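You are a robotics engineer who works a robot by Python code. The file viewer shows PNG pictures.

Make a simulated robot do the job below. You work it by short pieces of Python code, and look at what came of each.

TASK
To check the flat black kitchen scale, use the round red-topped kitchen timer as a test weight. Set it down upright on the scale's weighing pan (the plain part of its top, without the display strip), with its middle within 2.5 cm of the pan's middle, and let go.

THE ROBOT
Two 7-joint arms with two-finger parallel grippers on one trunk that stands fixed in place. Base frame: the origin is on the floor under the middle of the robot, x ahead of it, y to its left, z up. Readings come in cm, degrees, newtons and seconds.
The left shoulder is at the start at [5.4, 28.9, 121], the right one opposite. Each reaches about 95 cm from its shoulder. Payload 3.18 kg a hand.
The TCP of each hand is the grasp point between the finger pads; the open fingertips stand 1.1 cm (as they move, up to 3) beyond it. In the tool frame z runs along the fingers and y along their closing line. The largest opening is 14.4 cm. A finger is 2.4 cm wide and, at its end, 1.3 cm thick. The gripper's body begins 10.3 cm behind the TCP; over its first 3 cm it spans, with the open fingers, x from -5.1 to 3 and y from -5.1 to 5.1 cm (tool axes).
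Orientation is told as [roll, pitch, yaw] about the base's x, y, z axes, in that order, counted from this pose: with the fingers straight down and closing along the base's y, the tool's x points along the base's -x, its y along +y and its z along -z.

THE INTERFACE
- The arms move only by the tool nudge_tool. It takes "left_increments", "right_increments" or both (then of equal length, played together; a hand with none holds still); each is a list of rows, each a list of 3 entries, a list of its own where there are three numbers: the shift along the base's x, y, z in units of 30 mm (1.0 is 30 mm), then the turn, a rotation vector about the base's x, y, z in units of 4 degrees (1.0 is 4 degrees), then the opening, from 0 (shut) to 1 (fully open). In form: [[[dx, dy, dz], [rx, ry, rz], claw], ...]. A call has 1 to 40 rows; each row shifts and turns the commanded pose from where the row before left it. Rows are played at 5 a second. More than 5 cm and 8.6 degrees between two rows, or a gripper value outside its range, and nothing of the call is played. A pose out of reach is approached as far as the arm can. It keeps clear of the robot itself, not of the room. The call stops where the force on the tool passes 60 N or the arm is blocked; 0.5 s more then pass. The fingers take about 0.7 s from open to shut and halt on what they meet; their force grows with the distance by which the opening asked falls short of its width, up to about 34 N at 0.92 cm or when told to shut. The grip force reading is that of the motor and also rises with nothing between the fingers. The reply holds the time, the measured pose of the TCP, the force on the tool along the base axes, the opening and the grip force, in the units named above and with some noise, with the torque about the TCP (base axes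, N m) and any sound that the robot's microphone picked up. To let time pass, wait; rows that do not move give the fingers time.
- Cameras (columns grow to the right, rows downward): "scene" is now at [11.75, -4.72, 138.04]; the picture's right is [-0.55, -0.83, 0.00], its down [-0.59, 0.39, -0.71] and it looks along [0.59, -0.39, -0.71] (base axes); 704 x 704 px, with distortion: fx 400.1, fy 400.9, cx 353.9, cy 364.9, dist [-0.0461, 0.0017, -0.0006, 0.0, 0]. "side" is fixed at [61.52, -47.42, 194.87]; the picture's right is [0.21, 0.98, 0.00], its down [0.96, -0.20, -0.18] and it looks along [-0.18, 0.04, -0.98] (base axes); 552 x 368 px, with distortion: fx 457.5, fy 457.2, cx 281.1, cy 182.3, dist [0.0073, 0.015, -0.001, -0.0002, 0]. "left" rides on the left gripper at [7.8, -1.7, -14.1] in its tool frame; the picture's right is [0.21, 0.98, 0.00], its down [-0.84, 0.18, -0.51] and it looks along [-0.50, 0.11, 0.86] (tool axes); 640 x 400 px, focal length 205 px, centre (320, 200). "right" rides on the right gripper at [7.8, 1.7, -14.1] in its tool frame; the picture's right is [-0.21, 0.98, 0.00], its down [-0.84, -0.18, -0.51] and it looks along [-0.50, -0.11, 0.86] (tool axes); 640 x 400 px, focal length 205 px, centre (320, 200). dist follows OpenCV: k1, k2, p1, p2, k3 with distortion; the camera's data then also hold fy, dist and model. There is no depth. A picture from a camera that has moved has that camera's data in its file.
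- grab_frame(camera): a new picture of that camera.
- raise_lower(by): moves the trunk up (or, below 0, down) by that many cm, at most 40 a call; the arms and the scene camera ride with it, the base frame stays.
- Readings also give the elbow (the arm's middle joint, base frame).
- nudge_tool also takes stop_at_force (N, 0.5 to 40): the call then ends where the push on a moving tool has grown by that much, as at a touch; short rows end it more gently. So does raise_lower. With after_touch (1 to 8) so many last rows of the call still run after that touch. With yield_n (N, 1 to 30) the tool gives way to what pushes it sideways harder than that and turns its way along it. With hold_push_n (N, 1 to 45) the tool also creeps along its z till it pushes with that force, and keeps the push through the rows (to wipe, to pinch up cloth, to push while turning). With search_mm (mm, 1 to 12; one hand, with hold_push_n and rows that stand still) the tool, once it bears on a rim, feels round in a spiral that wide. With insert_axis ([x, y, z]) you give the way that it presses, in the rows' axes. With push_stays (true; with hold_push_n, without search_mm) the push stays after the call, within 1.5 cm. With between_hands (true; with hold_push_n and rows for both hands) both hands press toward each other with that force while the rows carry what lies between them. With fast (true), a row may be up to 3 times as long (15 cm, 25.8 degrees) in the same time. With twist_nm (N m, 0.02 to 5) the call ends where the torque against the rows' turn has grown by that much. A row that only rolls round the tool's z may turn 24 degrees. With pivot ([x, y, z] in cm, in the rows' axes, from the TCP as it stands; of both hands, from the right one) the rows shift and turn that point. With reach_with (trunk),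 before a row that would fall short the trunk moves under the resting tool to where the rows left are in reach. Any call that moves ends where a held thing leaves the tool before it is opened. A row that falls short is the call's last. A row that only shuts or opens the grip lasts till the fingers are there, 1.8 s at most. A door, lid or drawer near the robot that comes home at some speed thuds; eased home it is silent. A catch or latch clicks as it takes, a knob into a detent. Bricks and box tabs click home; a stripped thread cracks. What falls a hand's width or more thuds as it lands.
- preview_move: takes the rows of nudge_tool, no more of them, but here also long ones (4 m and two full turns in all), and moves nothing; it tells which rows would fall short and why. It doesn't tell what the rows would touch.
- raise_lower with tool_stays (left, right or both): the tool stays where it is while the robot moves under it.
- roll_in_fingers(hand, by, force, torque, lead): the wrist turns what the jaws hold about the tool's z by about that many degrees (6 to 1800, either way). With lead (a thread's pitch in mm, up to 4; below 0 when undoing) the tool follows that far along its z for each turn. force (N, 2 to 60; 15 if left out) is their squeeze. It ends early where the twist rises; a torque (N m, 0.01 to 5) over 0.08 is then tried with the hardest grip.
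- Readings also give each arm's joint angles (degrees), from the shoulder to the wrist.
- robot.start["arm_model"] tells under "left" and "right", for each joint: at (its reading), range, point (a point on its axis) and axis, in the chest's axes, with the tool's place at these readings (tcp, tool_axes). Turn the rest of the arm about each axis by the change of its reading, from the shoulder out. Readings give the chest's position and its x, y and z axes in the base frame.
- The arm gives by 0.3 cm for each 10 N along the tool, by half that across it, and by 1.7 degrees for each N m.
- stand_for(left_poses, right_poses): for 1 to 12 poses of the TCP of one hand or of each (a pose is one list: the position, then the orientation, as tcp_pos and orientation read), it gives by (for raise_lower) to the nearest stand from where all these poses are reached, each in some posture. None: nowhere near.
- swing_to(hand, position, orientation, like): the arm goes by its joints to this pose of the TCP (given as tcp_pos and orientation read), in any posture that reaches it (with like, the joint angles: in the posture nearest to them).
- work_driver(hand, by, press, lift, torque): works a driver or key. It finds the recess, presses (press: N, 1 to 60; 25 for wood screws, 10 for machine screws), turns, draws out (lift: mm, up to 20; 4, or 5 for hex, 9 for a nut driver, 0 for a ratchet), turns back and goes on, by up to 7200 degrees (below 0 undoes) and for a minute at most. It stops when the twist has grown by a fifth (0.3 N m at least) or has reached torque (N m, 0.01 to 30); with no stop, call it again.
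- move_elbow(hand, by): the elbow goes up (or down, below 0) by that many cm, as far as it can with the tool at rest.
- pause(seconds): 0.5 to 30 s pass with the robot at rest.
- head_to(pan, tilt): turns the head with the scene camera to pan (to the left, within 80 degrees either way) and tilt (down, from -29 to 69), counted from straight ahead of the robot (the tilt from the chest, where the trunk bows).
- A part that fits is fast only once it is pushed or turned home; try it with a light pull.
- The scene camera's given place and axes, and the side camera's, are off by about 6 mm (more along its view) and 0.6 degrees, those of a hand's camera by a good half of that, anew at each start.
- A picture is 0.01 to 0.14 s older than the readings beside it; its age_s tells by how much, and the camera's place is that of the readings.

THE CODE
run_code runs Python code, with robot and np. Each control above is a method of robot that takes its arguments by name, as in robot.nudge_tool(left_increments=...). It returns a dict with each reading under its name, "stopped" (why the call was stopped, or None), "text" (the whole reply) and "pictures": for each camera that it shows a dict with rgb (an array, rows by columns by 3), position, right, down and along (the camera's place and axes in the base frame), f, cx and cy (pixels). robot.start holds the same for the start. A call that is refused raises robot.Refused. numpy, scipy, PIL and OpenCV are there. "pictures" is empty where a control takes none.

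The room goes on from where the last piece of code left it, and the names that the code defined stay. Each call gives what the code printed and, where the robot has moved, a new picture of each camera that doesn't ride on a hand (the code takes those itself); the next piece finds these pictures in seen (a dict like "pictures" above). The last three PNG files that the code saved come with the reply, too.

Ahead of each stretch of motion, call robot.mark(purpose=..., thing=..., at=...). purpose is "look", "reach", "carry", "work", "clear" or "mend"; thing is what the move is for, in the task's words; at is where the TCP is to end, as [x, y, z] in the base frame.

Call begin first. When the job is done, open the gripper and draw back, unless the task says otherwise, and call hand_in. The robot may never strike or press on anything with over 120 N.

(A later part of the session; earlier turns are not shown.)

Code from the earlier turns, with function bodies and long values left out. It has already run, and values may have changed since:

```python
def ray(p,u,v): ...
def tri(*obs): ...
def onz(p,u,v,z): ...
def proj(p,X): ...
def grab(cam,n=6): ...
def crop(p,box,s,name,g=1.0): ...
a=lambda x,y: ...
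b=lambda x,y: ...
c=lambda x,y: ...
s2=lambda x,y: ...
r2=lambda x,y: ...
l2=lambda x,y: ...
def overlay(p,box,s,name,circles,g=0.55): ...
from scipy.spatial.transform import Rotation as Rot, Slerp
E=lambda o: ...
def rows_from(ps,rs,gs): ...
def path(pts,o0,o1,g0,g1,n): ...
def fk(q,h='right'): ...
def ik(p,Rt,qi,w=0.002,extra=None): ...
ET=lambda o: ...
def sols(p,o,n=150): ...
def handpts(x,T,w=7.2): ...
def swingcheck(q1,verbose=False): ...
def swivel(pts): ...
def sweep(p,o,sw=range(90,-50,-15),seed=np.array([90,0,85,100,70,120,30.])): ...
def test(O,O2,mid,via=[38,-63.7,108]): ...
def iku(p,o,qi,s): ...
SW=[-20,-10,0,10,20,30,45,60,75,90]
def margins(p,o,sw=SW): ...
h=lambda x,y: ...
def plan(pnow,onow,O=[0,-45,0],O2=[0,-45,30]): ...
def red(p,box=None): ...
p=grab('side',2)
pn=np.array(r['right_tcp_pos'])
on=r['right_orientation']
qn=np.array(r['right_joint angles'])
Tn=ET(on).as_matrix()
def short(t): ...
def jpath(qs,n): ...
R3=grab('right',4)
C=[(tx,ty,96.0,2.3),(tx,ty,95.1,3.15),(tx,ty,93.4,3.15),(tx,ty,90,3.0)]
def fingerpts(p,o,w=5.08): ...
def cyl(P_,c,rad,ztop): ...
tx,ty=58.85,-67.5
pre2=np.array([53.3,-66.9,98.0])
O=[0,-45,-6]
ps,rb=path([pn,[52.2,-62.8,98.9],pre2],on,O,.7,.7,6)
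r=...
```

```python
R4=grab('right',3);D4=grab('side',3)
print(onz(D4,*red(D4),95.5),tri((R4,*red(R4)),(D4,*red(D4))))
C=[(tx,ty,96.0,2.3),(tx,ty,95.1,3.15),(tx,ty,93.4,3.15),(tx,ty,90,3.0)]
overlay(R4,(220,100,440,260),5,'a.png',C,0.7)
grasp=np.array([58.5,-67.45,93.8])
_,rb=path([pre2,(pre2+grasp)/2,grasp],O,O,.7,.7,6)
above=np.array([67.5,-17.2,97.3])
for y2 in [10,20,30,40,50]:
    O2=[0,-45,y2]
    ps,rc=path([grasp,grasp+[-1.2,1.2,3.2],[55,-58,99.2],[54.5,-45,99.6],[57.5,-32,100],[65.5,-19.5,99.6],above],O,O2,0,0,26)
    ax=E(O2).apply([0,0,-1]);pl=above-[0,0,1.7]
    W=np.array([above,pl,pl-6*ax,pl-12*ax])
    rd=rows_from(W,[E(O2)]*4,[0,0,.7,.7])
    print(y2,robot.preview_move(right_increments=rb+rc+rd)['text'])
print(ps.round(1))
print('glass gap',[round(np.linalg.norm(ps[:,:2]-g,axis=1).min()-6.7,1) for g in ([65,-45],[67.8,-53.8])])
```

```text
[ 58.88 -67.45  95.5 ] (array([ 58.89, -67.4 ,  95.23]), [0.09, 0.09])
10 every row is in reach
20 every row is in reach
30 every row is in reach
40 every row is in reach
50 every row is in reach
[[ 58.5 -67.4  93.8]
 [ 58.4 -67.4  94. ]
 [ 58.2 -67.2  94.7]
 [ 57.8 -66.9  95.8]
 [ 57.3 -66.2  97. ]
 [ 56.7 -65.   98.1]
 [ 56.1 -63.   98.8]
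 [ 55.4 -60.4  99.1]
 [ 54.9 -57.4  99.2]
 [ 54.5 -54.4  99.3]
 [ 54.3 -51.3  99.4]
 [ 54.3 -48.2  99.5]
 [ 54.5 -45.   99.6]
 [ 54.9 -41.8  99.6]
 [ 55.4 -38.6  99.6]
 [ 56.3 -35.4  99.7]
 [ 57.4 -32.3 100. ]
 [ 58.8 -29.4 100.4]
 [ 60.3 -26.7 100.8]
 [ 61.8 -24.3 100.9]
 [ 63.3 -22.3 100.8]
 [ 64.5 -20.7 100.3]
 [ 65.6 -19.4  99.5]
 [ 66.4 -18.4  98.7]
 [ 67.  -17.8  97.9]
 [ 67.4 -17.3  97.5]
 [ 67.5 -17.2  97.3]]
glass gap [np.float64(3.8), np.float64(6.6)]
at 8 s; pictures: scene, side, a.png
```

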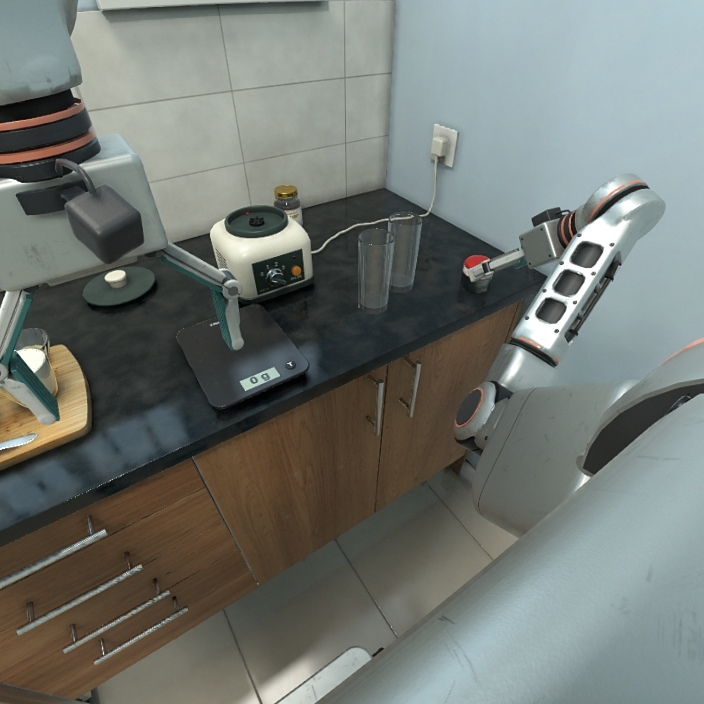

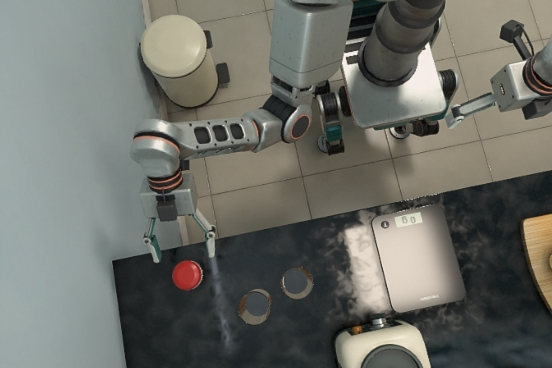

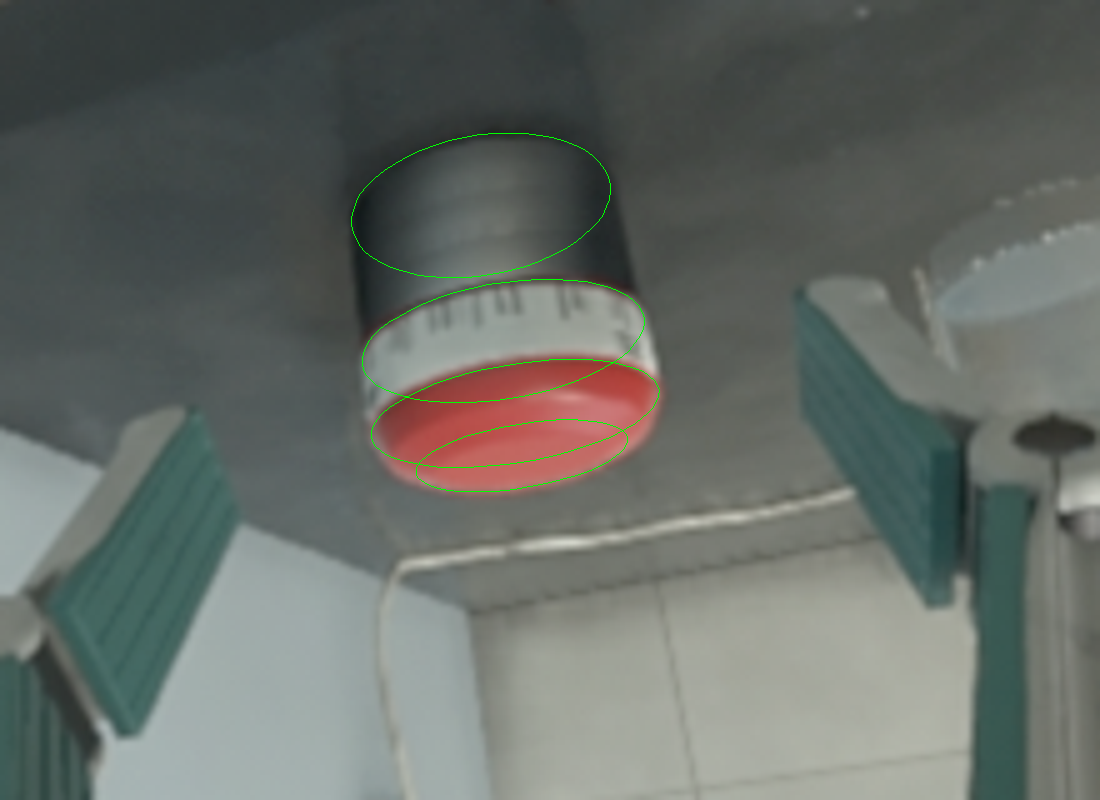

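```python
robot.mark(purpose='reach',thing='kitchen timer',at=grasp.tolist())
Z=[0,0,0]
r=robot.nudge_tool(right_increments=rb+[[Z,Z,.62],[Z,Z,.5],[Z,Z,.35],[Z,Z,.35]]);print(r['text'])
R5=grab('right',2)
overlay(R5,(220,100,440,290),4,'a.png',C,0.7)
```

```text
time: 11.5
left_tcp_pos: [41.75, -3.53, 114.4]
left_orientation: [-0.1, 0.1, 0.1]
left_contact_force: [-0.2, 0.5, -0.6]
left_mean force: [0.0, -0.08, 0.06]
left_moment: [0.04, 0.02, 0.0]
left_width: 14.41
left_finger_force: 0.1
left_joint angles: [110.9, 6.2, -82.2, 94.7, -110.5, 120.8, -129.9]
left_elbow: [39.63, 29.49, 133.98]
right_tcp_pos: [58.57, -67.35, 93.83]
right_orientation: [0.3, -45.1, -6.3]
right_contact_force: [0.0, -0.2, 0.4]
right_mean force: [-0.31, -0.07, 0.38]
right_moment: [-0.01, 0.02, -0.03]
right_width: 6.18
right_finger_force: 33.3
right_joint angles: [45.9, 7.9, 59.9, 95.2, 140.0, 121.7, 82.9]
right_elbow: [31.72, -36.76, 96.9]
right joints allow a turn about the tool's z of: [120.0, -280.0]
trunk travel left (down, up): [-29.0, 7.9]
chest position: [3.36, 0.01, 121.09]
chest axes: [[0.9998, 0.0, -0.0187], [0.0, 1.0, 0.0], [0.0187, 0.0, 0.9998]]
head pan, tilt: [-33.5, 44.9]
at 12 s; pictures: scene, side, a.png
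```

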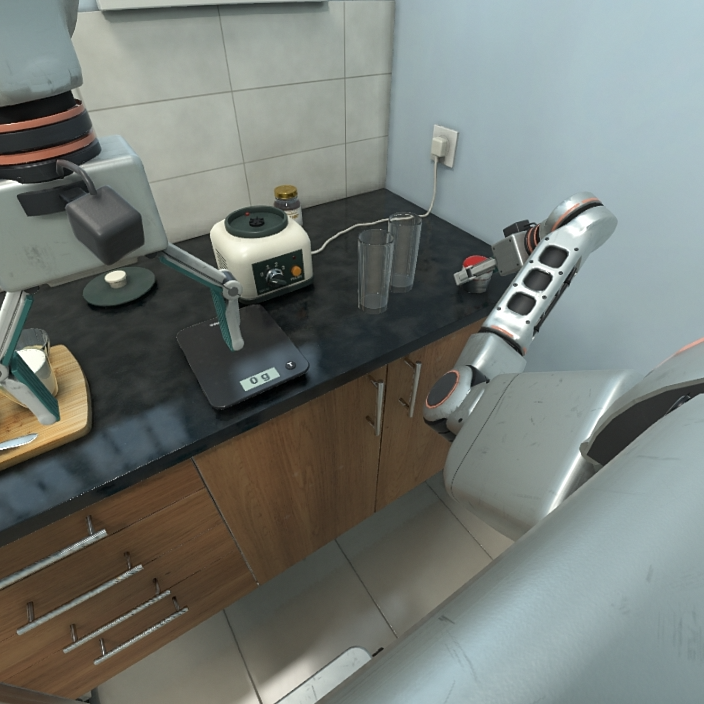

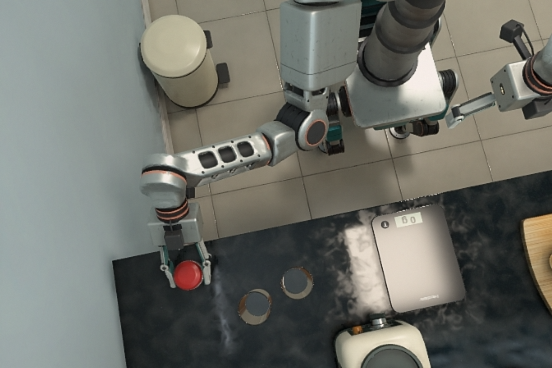

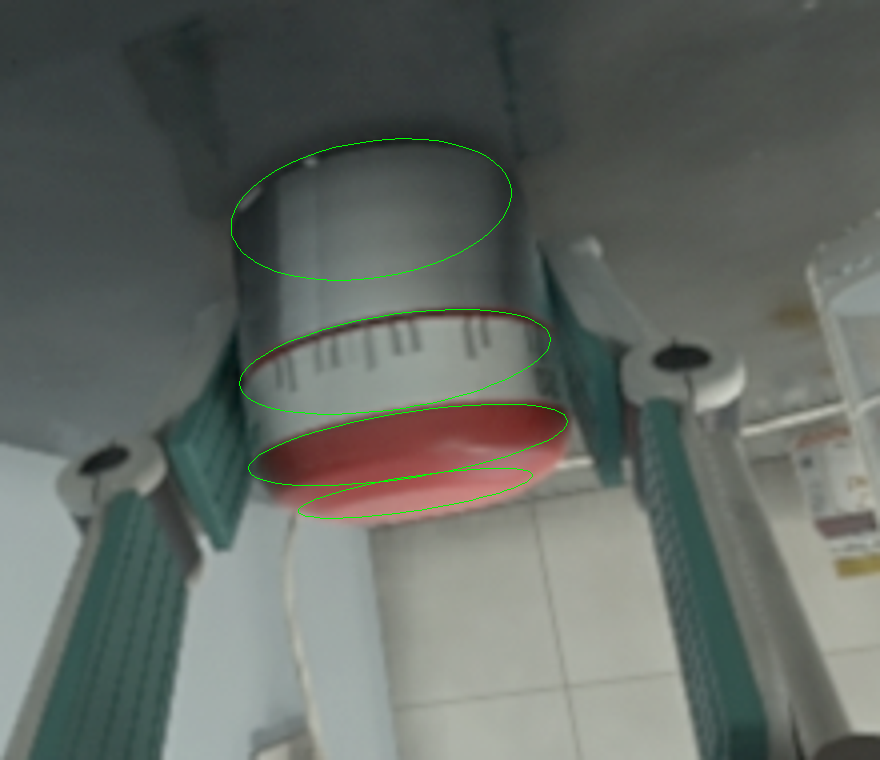

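```python
O2=[0,-45,30];above=np.array([67.55,-17.25,97.5])
ps,rc=path([grasp,grasp+[-1.2,1.2,3.2],[55,-58,99.2],[54.5,-45,99.8],[57.5,-32,100],[65.5,-19.7,99.0],above],O,O2,.35,.35,26)
t=robot.preview_move(right_increments=rc)['text'];print(t)
if t.startswith('every row'):
    robot.mark(purpose='carry',thing='kitchen timer',at=[67.55,-17.25,95.8])
    r=robot.nudge_tool(right_increments=rc);print(r['text'])
    R6=grab('right',2);D6=grab('side',3);S6=grab('scene',3)
    cx_,cy_=np.array(r['right_tcp_pos'][:2])+[.3,.05];dz=r['right_tcp_pos'][2]-93.83
    C2=[(cx_,cy_,z+dz,rr) for _,_,z,rr in C]
    overlay(R6,(150,40,500,290),3,'a.png',C2,0.7)
    crop(D6,(350,190,490,330),6,'b.png')
    print(onz(D6,*red(D6),95.5+dz))
```

```text
every row is in reach
time: 17.3
left_tcp_pos: [41.76, -3.53, 114.4]
left_orientation: [-0.1, 0.1, 0.1]
left_contact_force: [-0.1, 1.1, 0.4]
left_moment: [0.01, 0.04, 0.04]
left_width: 14.41
left_finger_force: 0.0
left_joint angles: [111.0, 6.2, -82.2, 94.7, -110.5, 120.8, -129.9]
left_elbow: [39.63, 29.49, 133.98]
right_tcp_pos: [67.7, -17.16, 97.47]
right_orientation: [0.0, -45.2, 29.7]
right_contact_force: [0.4, 0.7, -1.9]
right_moment: [0.01, 0.01, 0.01]
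right_width: 6.18
right_finger_force: 33.3
right_joint angles: [33.9, -11.4, 5.0, 105.9, 147.9, 122.4, 110.6]
right_elbow: [27.44, -22.06, 92.88]
right joints allow a turn about the tool's z of: [0.0, -300.0]
trunk travel left (down, up): [-29.0, 7.9]
chest position: [3.38, 0.01, 121.07]
chest axes: [[0.9998, 0.0, -0.019], [0.0, 1.0, 0.0], [0.019, 0.0, 0.9998]]
head pan, tilt: [-33.5, 44.9]
[ 68.13 -16.99  99.14]
at 17 s; pictures: scene, side, a.png, b.png
```

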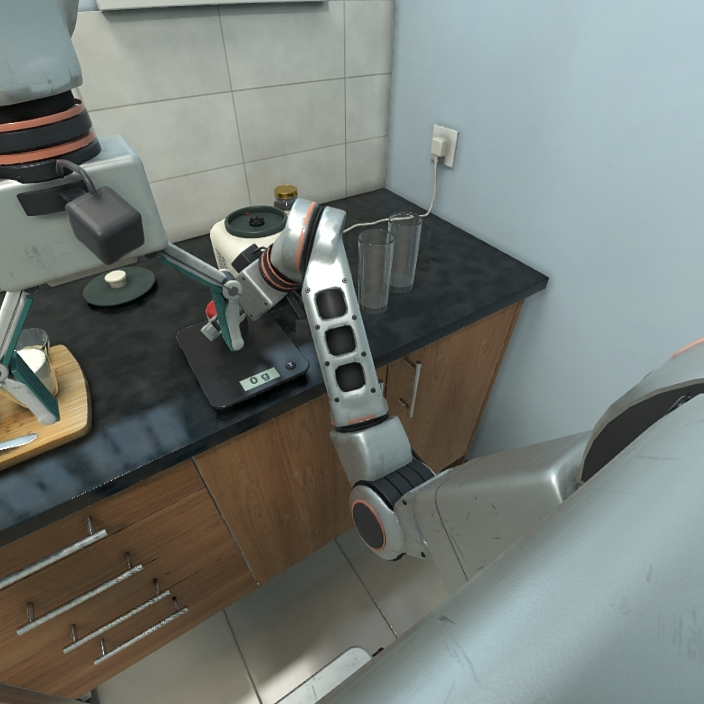

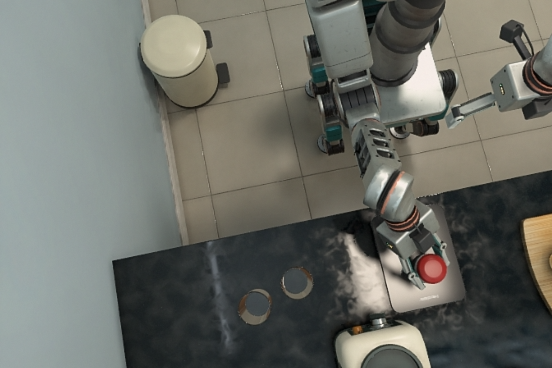

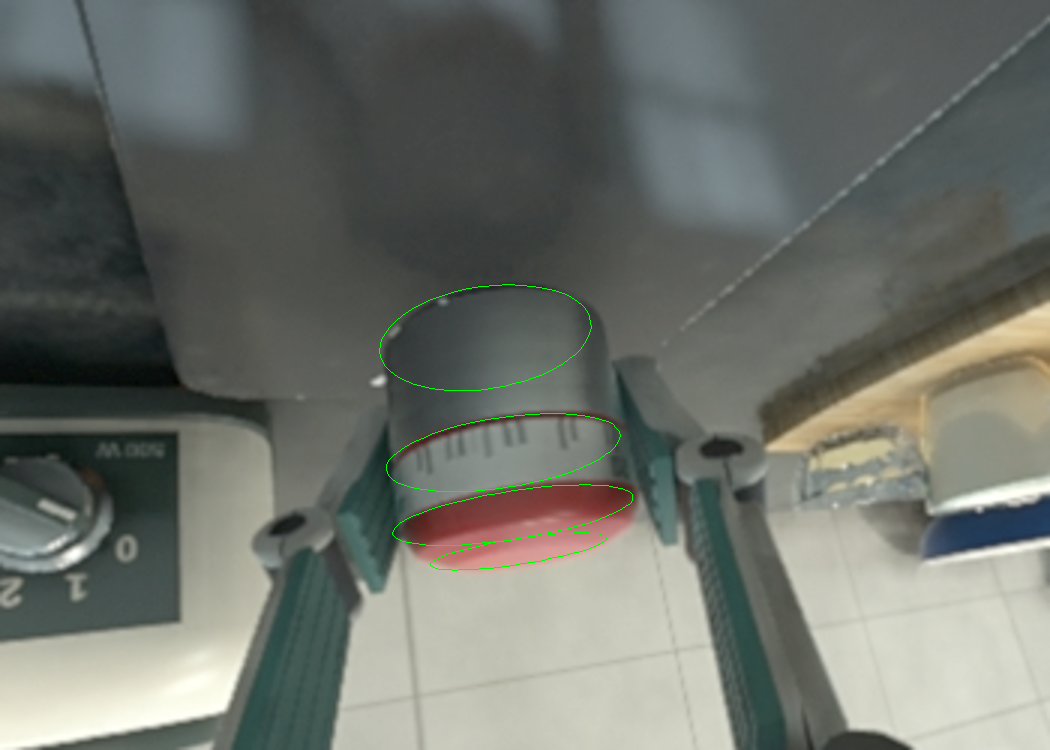

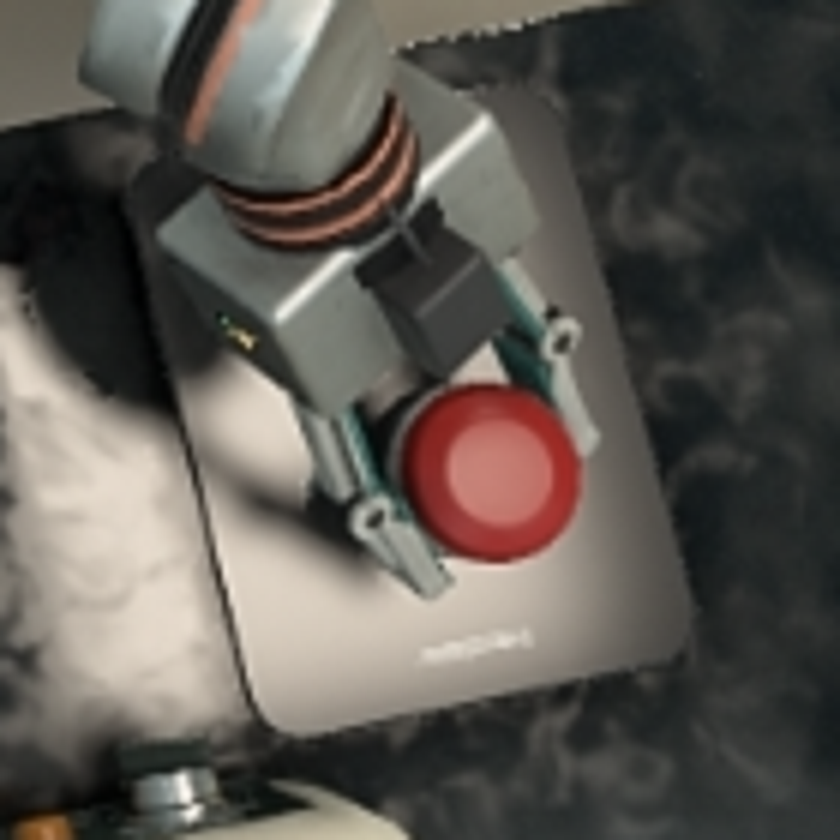

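```python
rows=[[[-.05/3,-.03/3,-.35/3],Z,.35]]*3+[[[0,0,-.13/3],Z,.35]]*11
print(robot.preview_move(right_increments=rows)['text'])
robot.mark(purpose='carry',thing='kitchen timer',at=[67.5,-17.3,95.7])
r=robot.nudge_tool(right_increments=rows,stop_at_force=2.5);print(r['text'])
S7=grab('scene',3);R7=grab('right',2)
crop(S7,(160,270,330,420),6,'b.png',0.7)
crop(R7,(150,40,500,290),3,'a.png',0.7)
```

```text
every row is in reach
time: 20.3
left_tcp_pos: [41.75, -3.53, 114.39]
left_orientation: [-0.1, 0.1, 0.1]
left_contact_force: [0.8, -0.6, -0.2]
left_moment: [-0.03, 0.02, 0.02]
left_width: 14.41
left_finger_force: 0.0
left_joint angles: [110.8, 6.2, -82.3, 94.8, -110.6, 120.7, -129.9]
left_elbow: [39.7, 29.7, 134.15]
right_tcp_pos: [67.48, -17.19, 95.78]
right_orientation: [0.1, -45.1, 29.7]
right_contact_force: [0.0, 0.2, -0.2]
right_moment: [-0.02, 0.04, -0.02]
right_width: 6.18
right_finger_force: 33.7
right_joint angles: [31.7, -11.2, 5.1, 105.5, 150.4, 118.9, 111.9]
right_elbow: [26.17, -22.11, 91.69]
right joints allow a turn about the tool's z of: [0.0, -300.0]
trunk travel left (down, up): [-29.1, 7.9]
chest position: [3.35, 0.01, 121.14]
chest axes: [[0.9998, 0.0, -0.0183], [0.0, 1.0, 0.0], [0.0183, 0.0, 0.9998]]
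head pan, tilt: [-33.5, 44.9]
stopped in row 12 (right hand): the force on the tool changed by as much as was asked; the commanded pose now lies on the row's line, as far along as the tool got
at 20 s; pictures: scene, side, b.png, a.png
```

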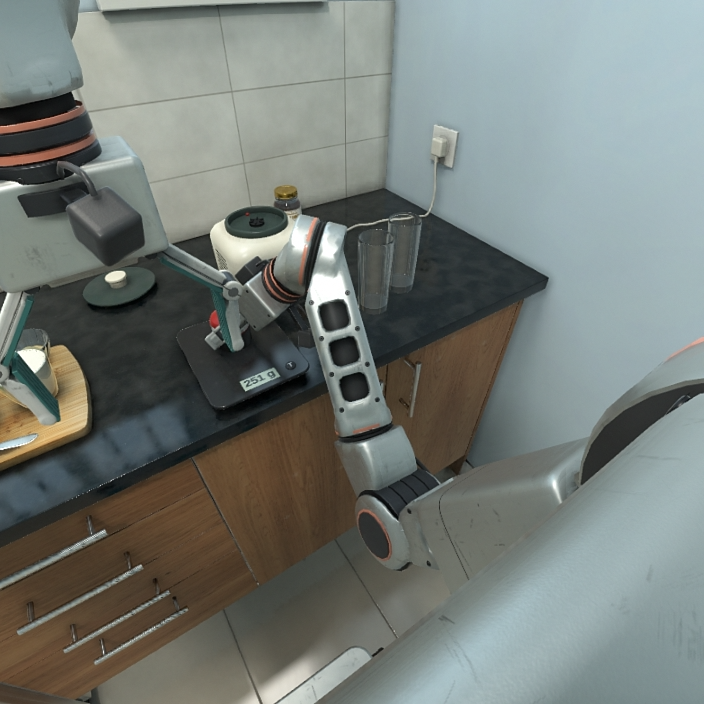

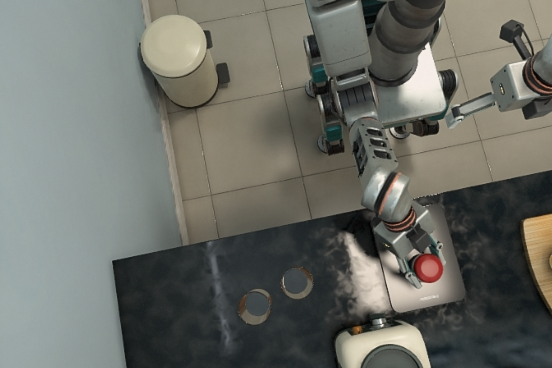

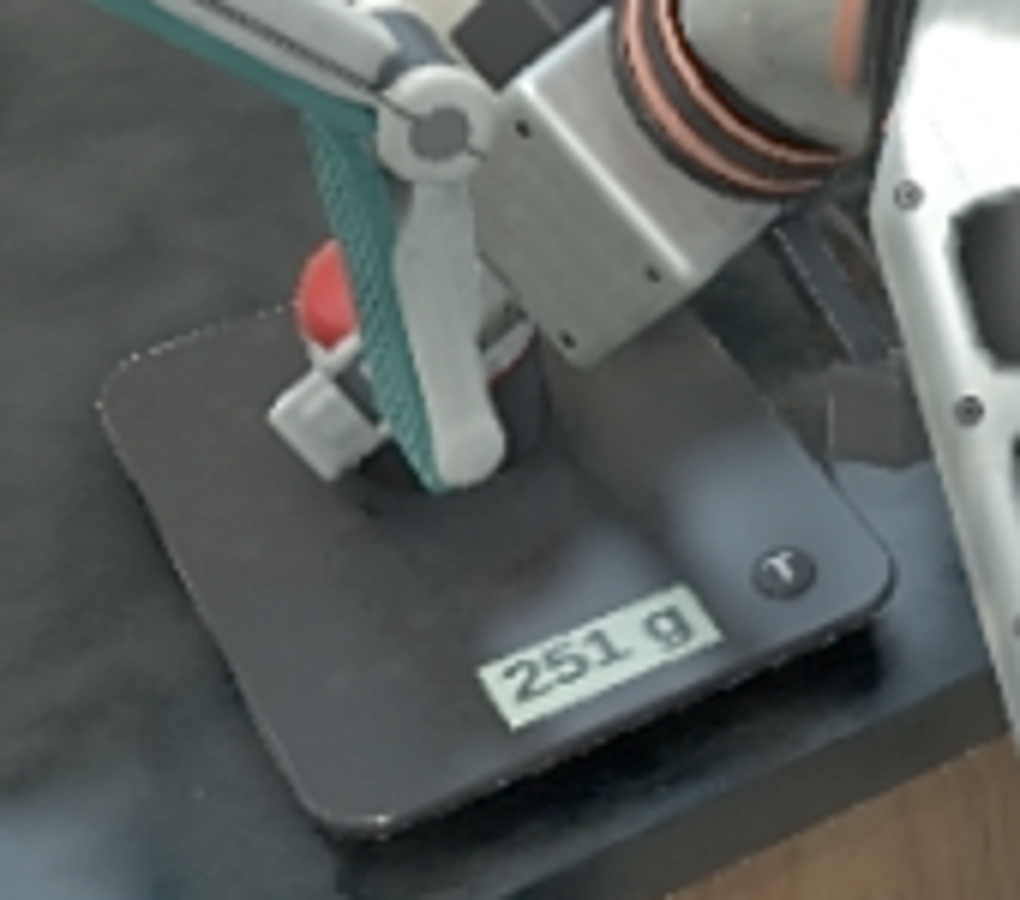

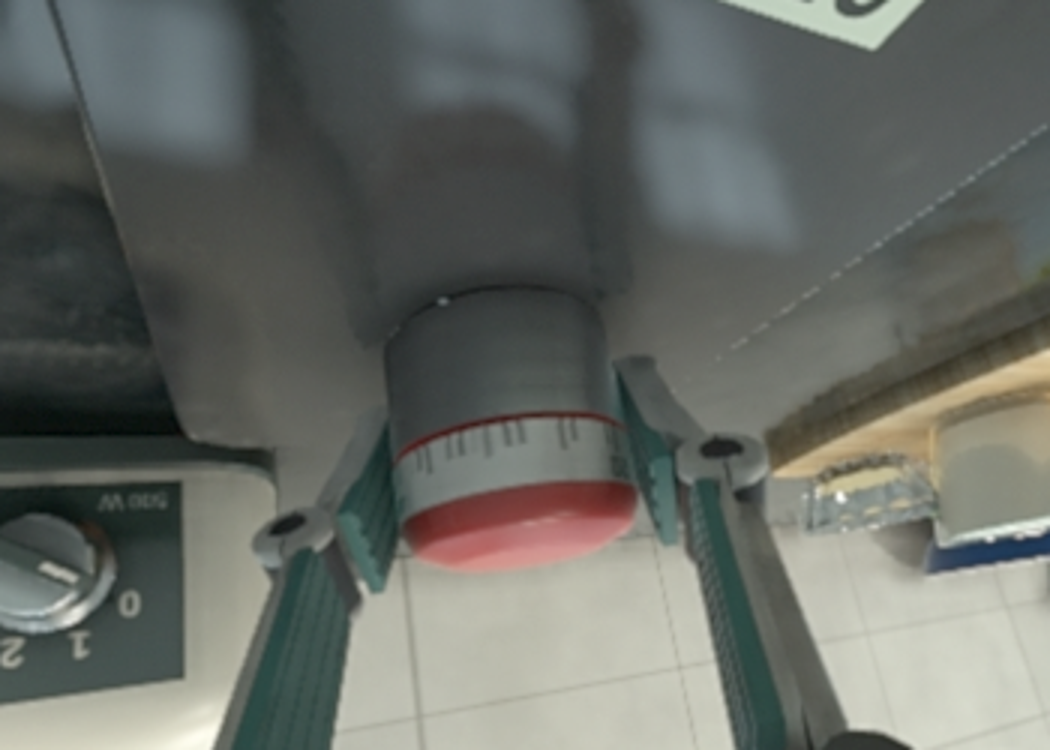

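```python
pl=np.array(r['right_tcp_pos']);ax=E(O2).apply([0,0,-1]);end=pl-15*ax
_,rd=path([pl,(pl+end)/2,end],O2,O2,.74,1.0,9)
rows=[[Z,Z,.5],[Z,Z,.65],[Z,Z,.72]]+rd
t=robot.preview_move(right_increments=rows)['text'];print(t)
if t.startswith('every row'):
    robot.mark(purpose='clear',thing='kitchen timer',at=end.round(1).tolist())
    r=robot.nudge_tool(right_increments=rows);print(r['text'])
    S8=grab('scene',3);R8=grab('right',3);D8=grab('side',3)
    print('timer',onz(D8,*red(D8),97.4),tri((R8,*red(R8)),(D8,*red(D8))))
    C3=[(67.8,-17.1,z+2,rr) for _,_,z,rr in C]
    overlay(R8,(170,80,480,280),4,'a.png',C3,0.7)
    overlay(D8,(350,190,490,330),6,'b.png',C3[1:2],1.0)
    crop(S8,(160,270,330,420),5,'c.png',0.7)
```

```text
every row is in reach
time: 24.0
left_tcp_pos: [41.75, -3.53, 114.4]
left_orientation: [-0.1, 0.1, 0.1]
left_contact_force: [-0.3, -0.9, 0.6]
left_moment: [0.01, -0.01, -0.02]
left_width: 14.41
left_finger_force: 0.0
left_joint angles: [110.9, 6.2, -82.3, 94.8, -110.5, 120.7, -129.9]
left_elbow: [39.48, 29.46, 133.86]
right_tcp_pos: [58.16, -22.58, 106.22]
right_orientation: [0.0, -45.3, 29.6]
right_contact_force: [0.1, 0.0, -0.2]
right_moment: [-0.04, -0.01, -0.02]
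right_width: 14.27
right_finger_force: 0.0
right_joint angles: [36.0, 8.6, -0.7, 125.8, 147.8, 153.3, 110.3]
right_elbow: [28.79, -34.51, 93.43]
right joints allow a turn about the tool's z of: [70.0, -300.0]
trunk travel left (down, up): [-29.1, 7.9]
chest position: [3.36, 0.01, 121.11]
chest axes: [[0.9998, 0.0, -0.0186], [0.0, 1.0, 0.0], [0.0186, 0.0, 0.9998]]
head pan, tilt: [-33.5, 44.9]
timer [ 67.96 -17.18  97.4 ] (array([ 67.96, -16.97,  97.02]), [0.09, 0.09])
at 24 s; pictures: scene, side, a.png, b.png, c.png
```

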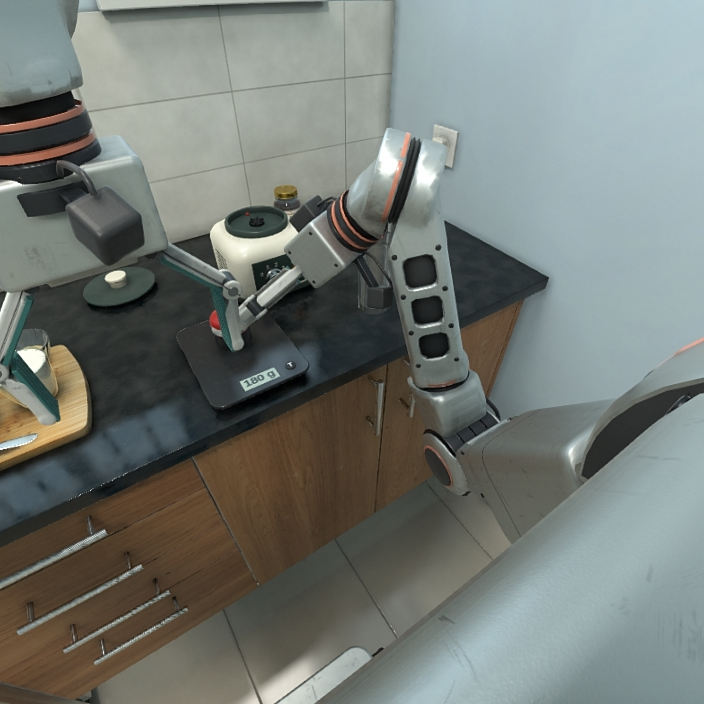

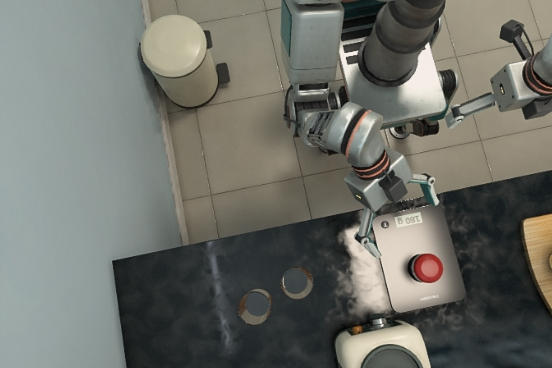

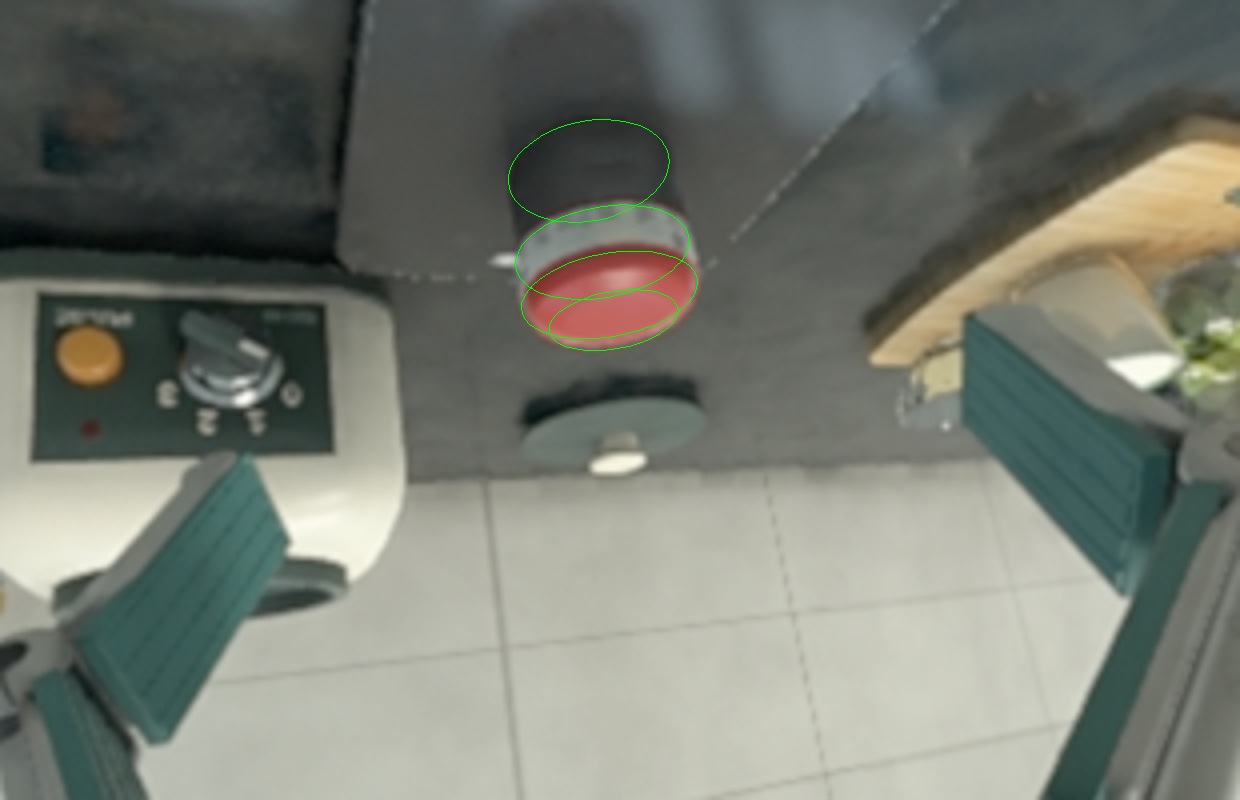

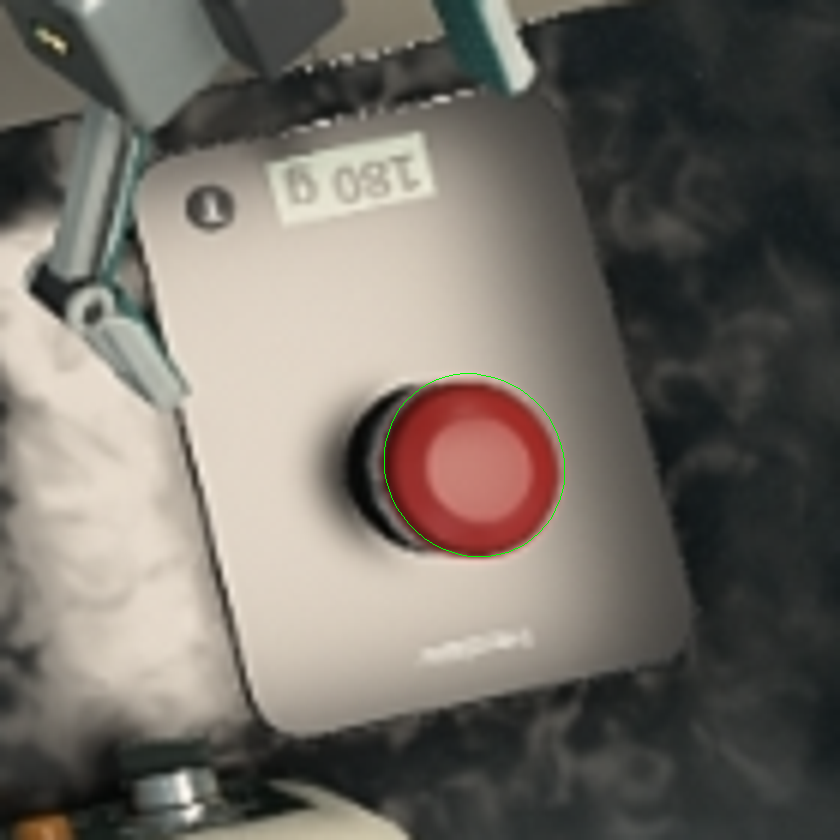

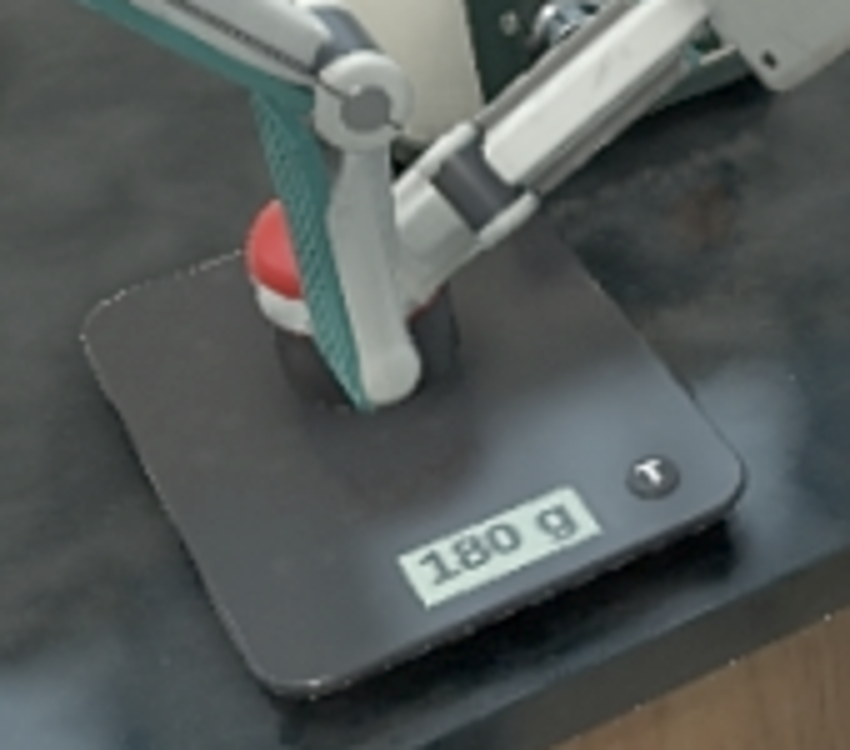

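Request:
hand_in()

```text
Handed in.
```

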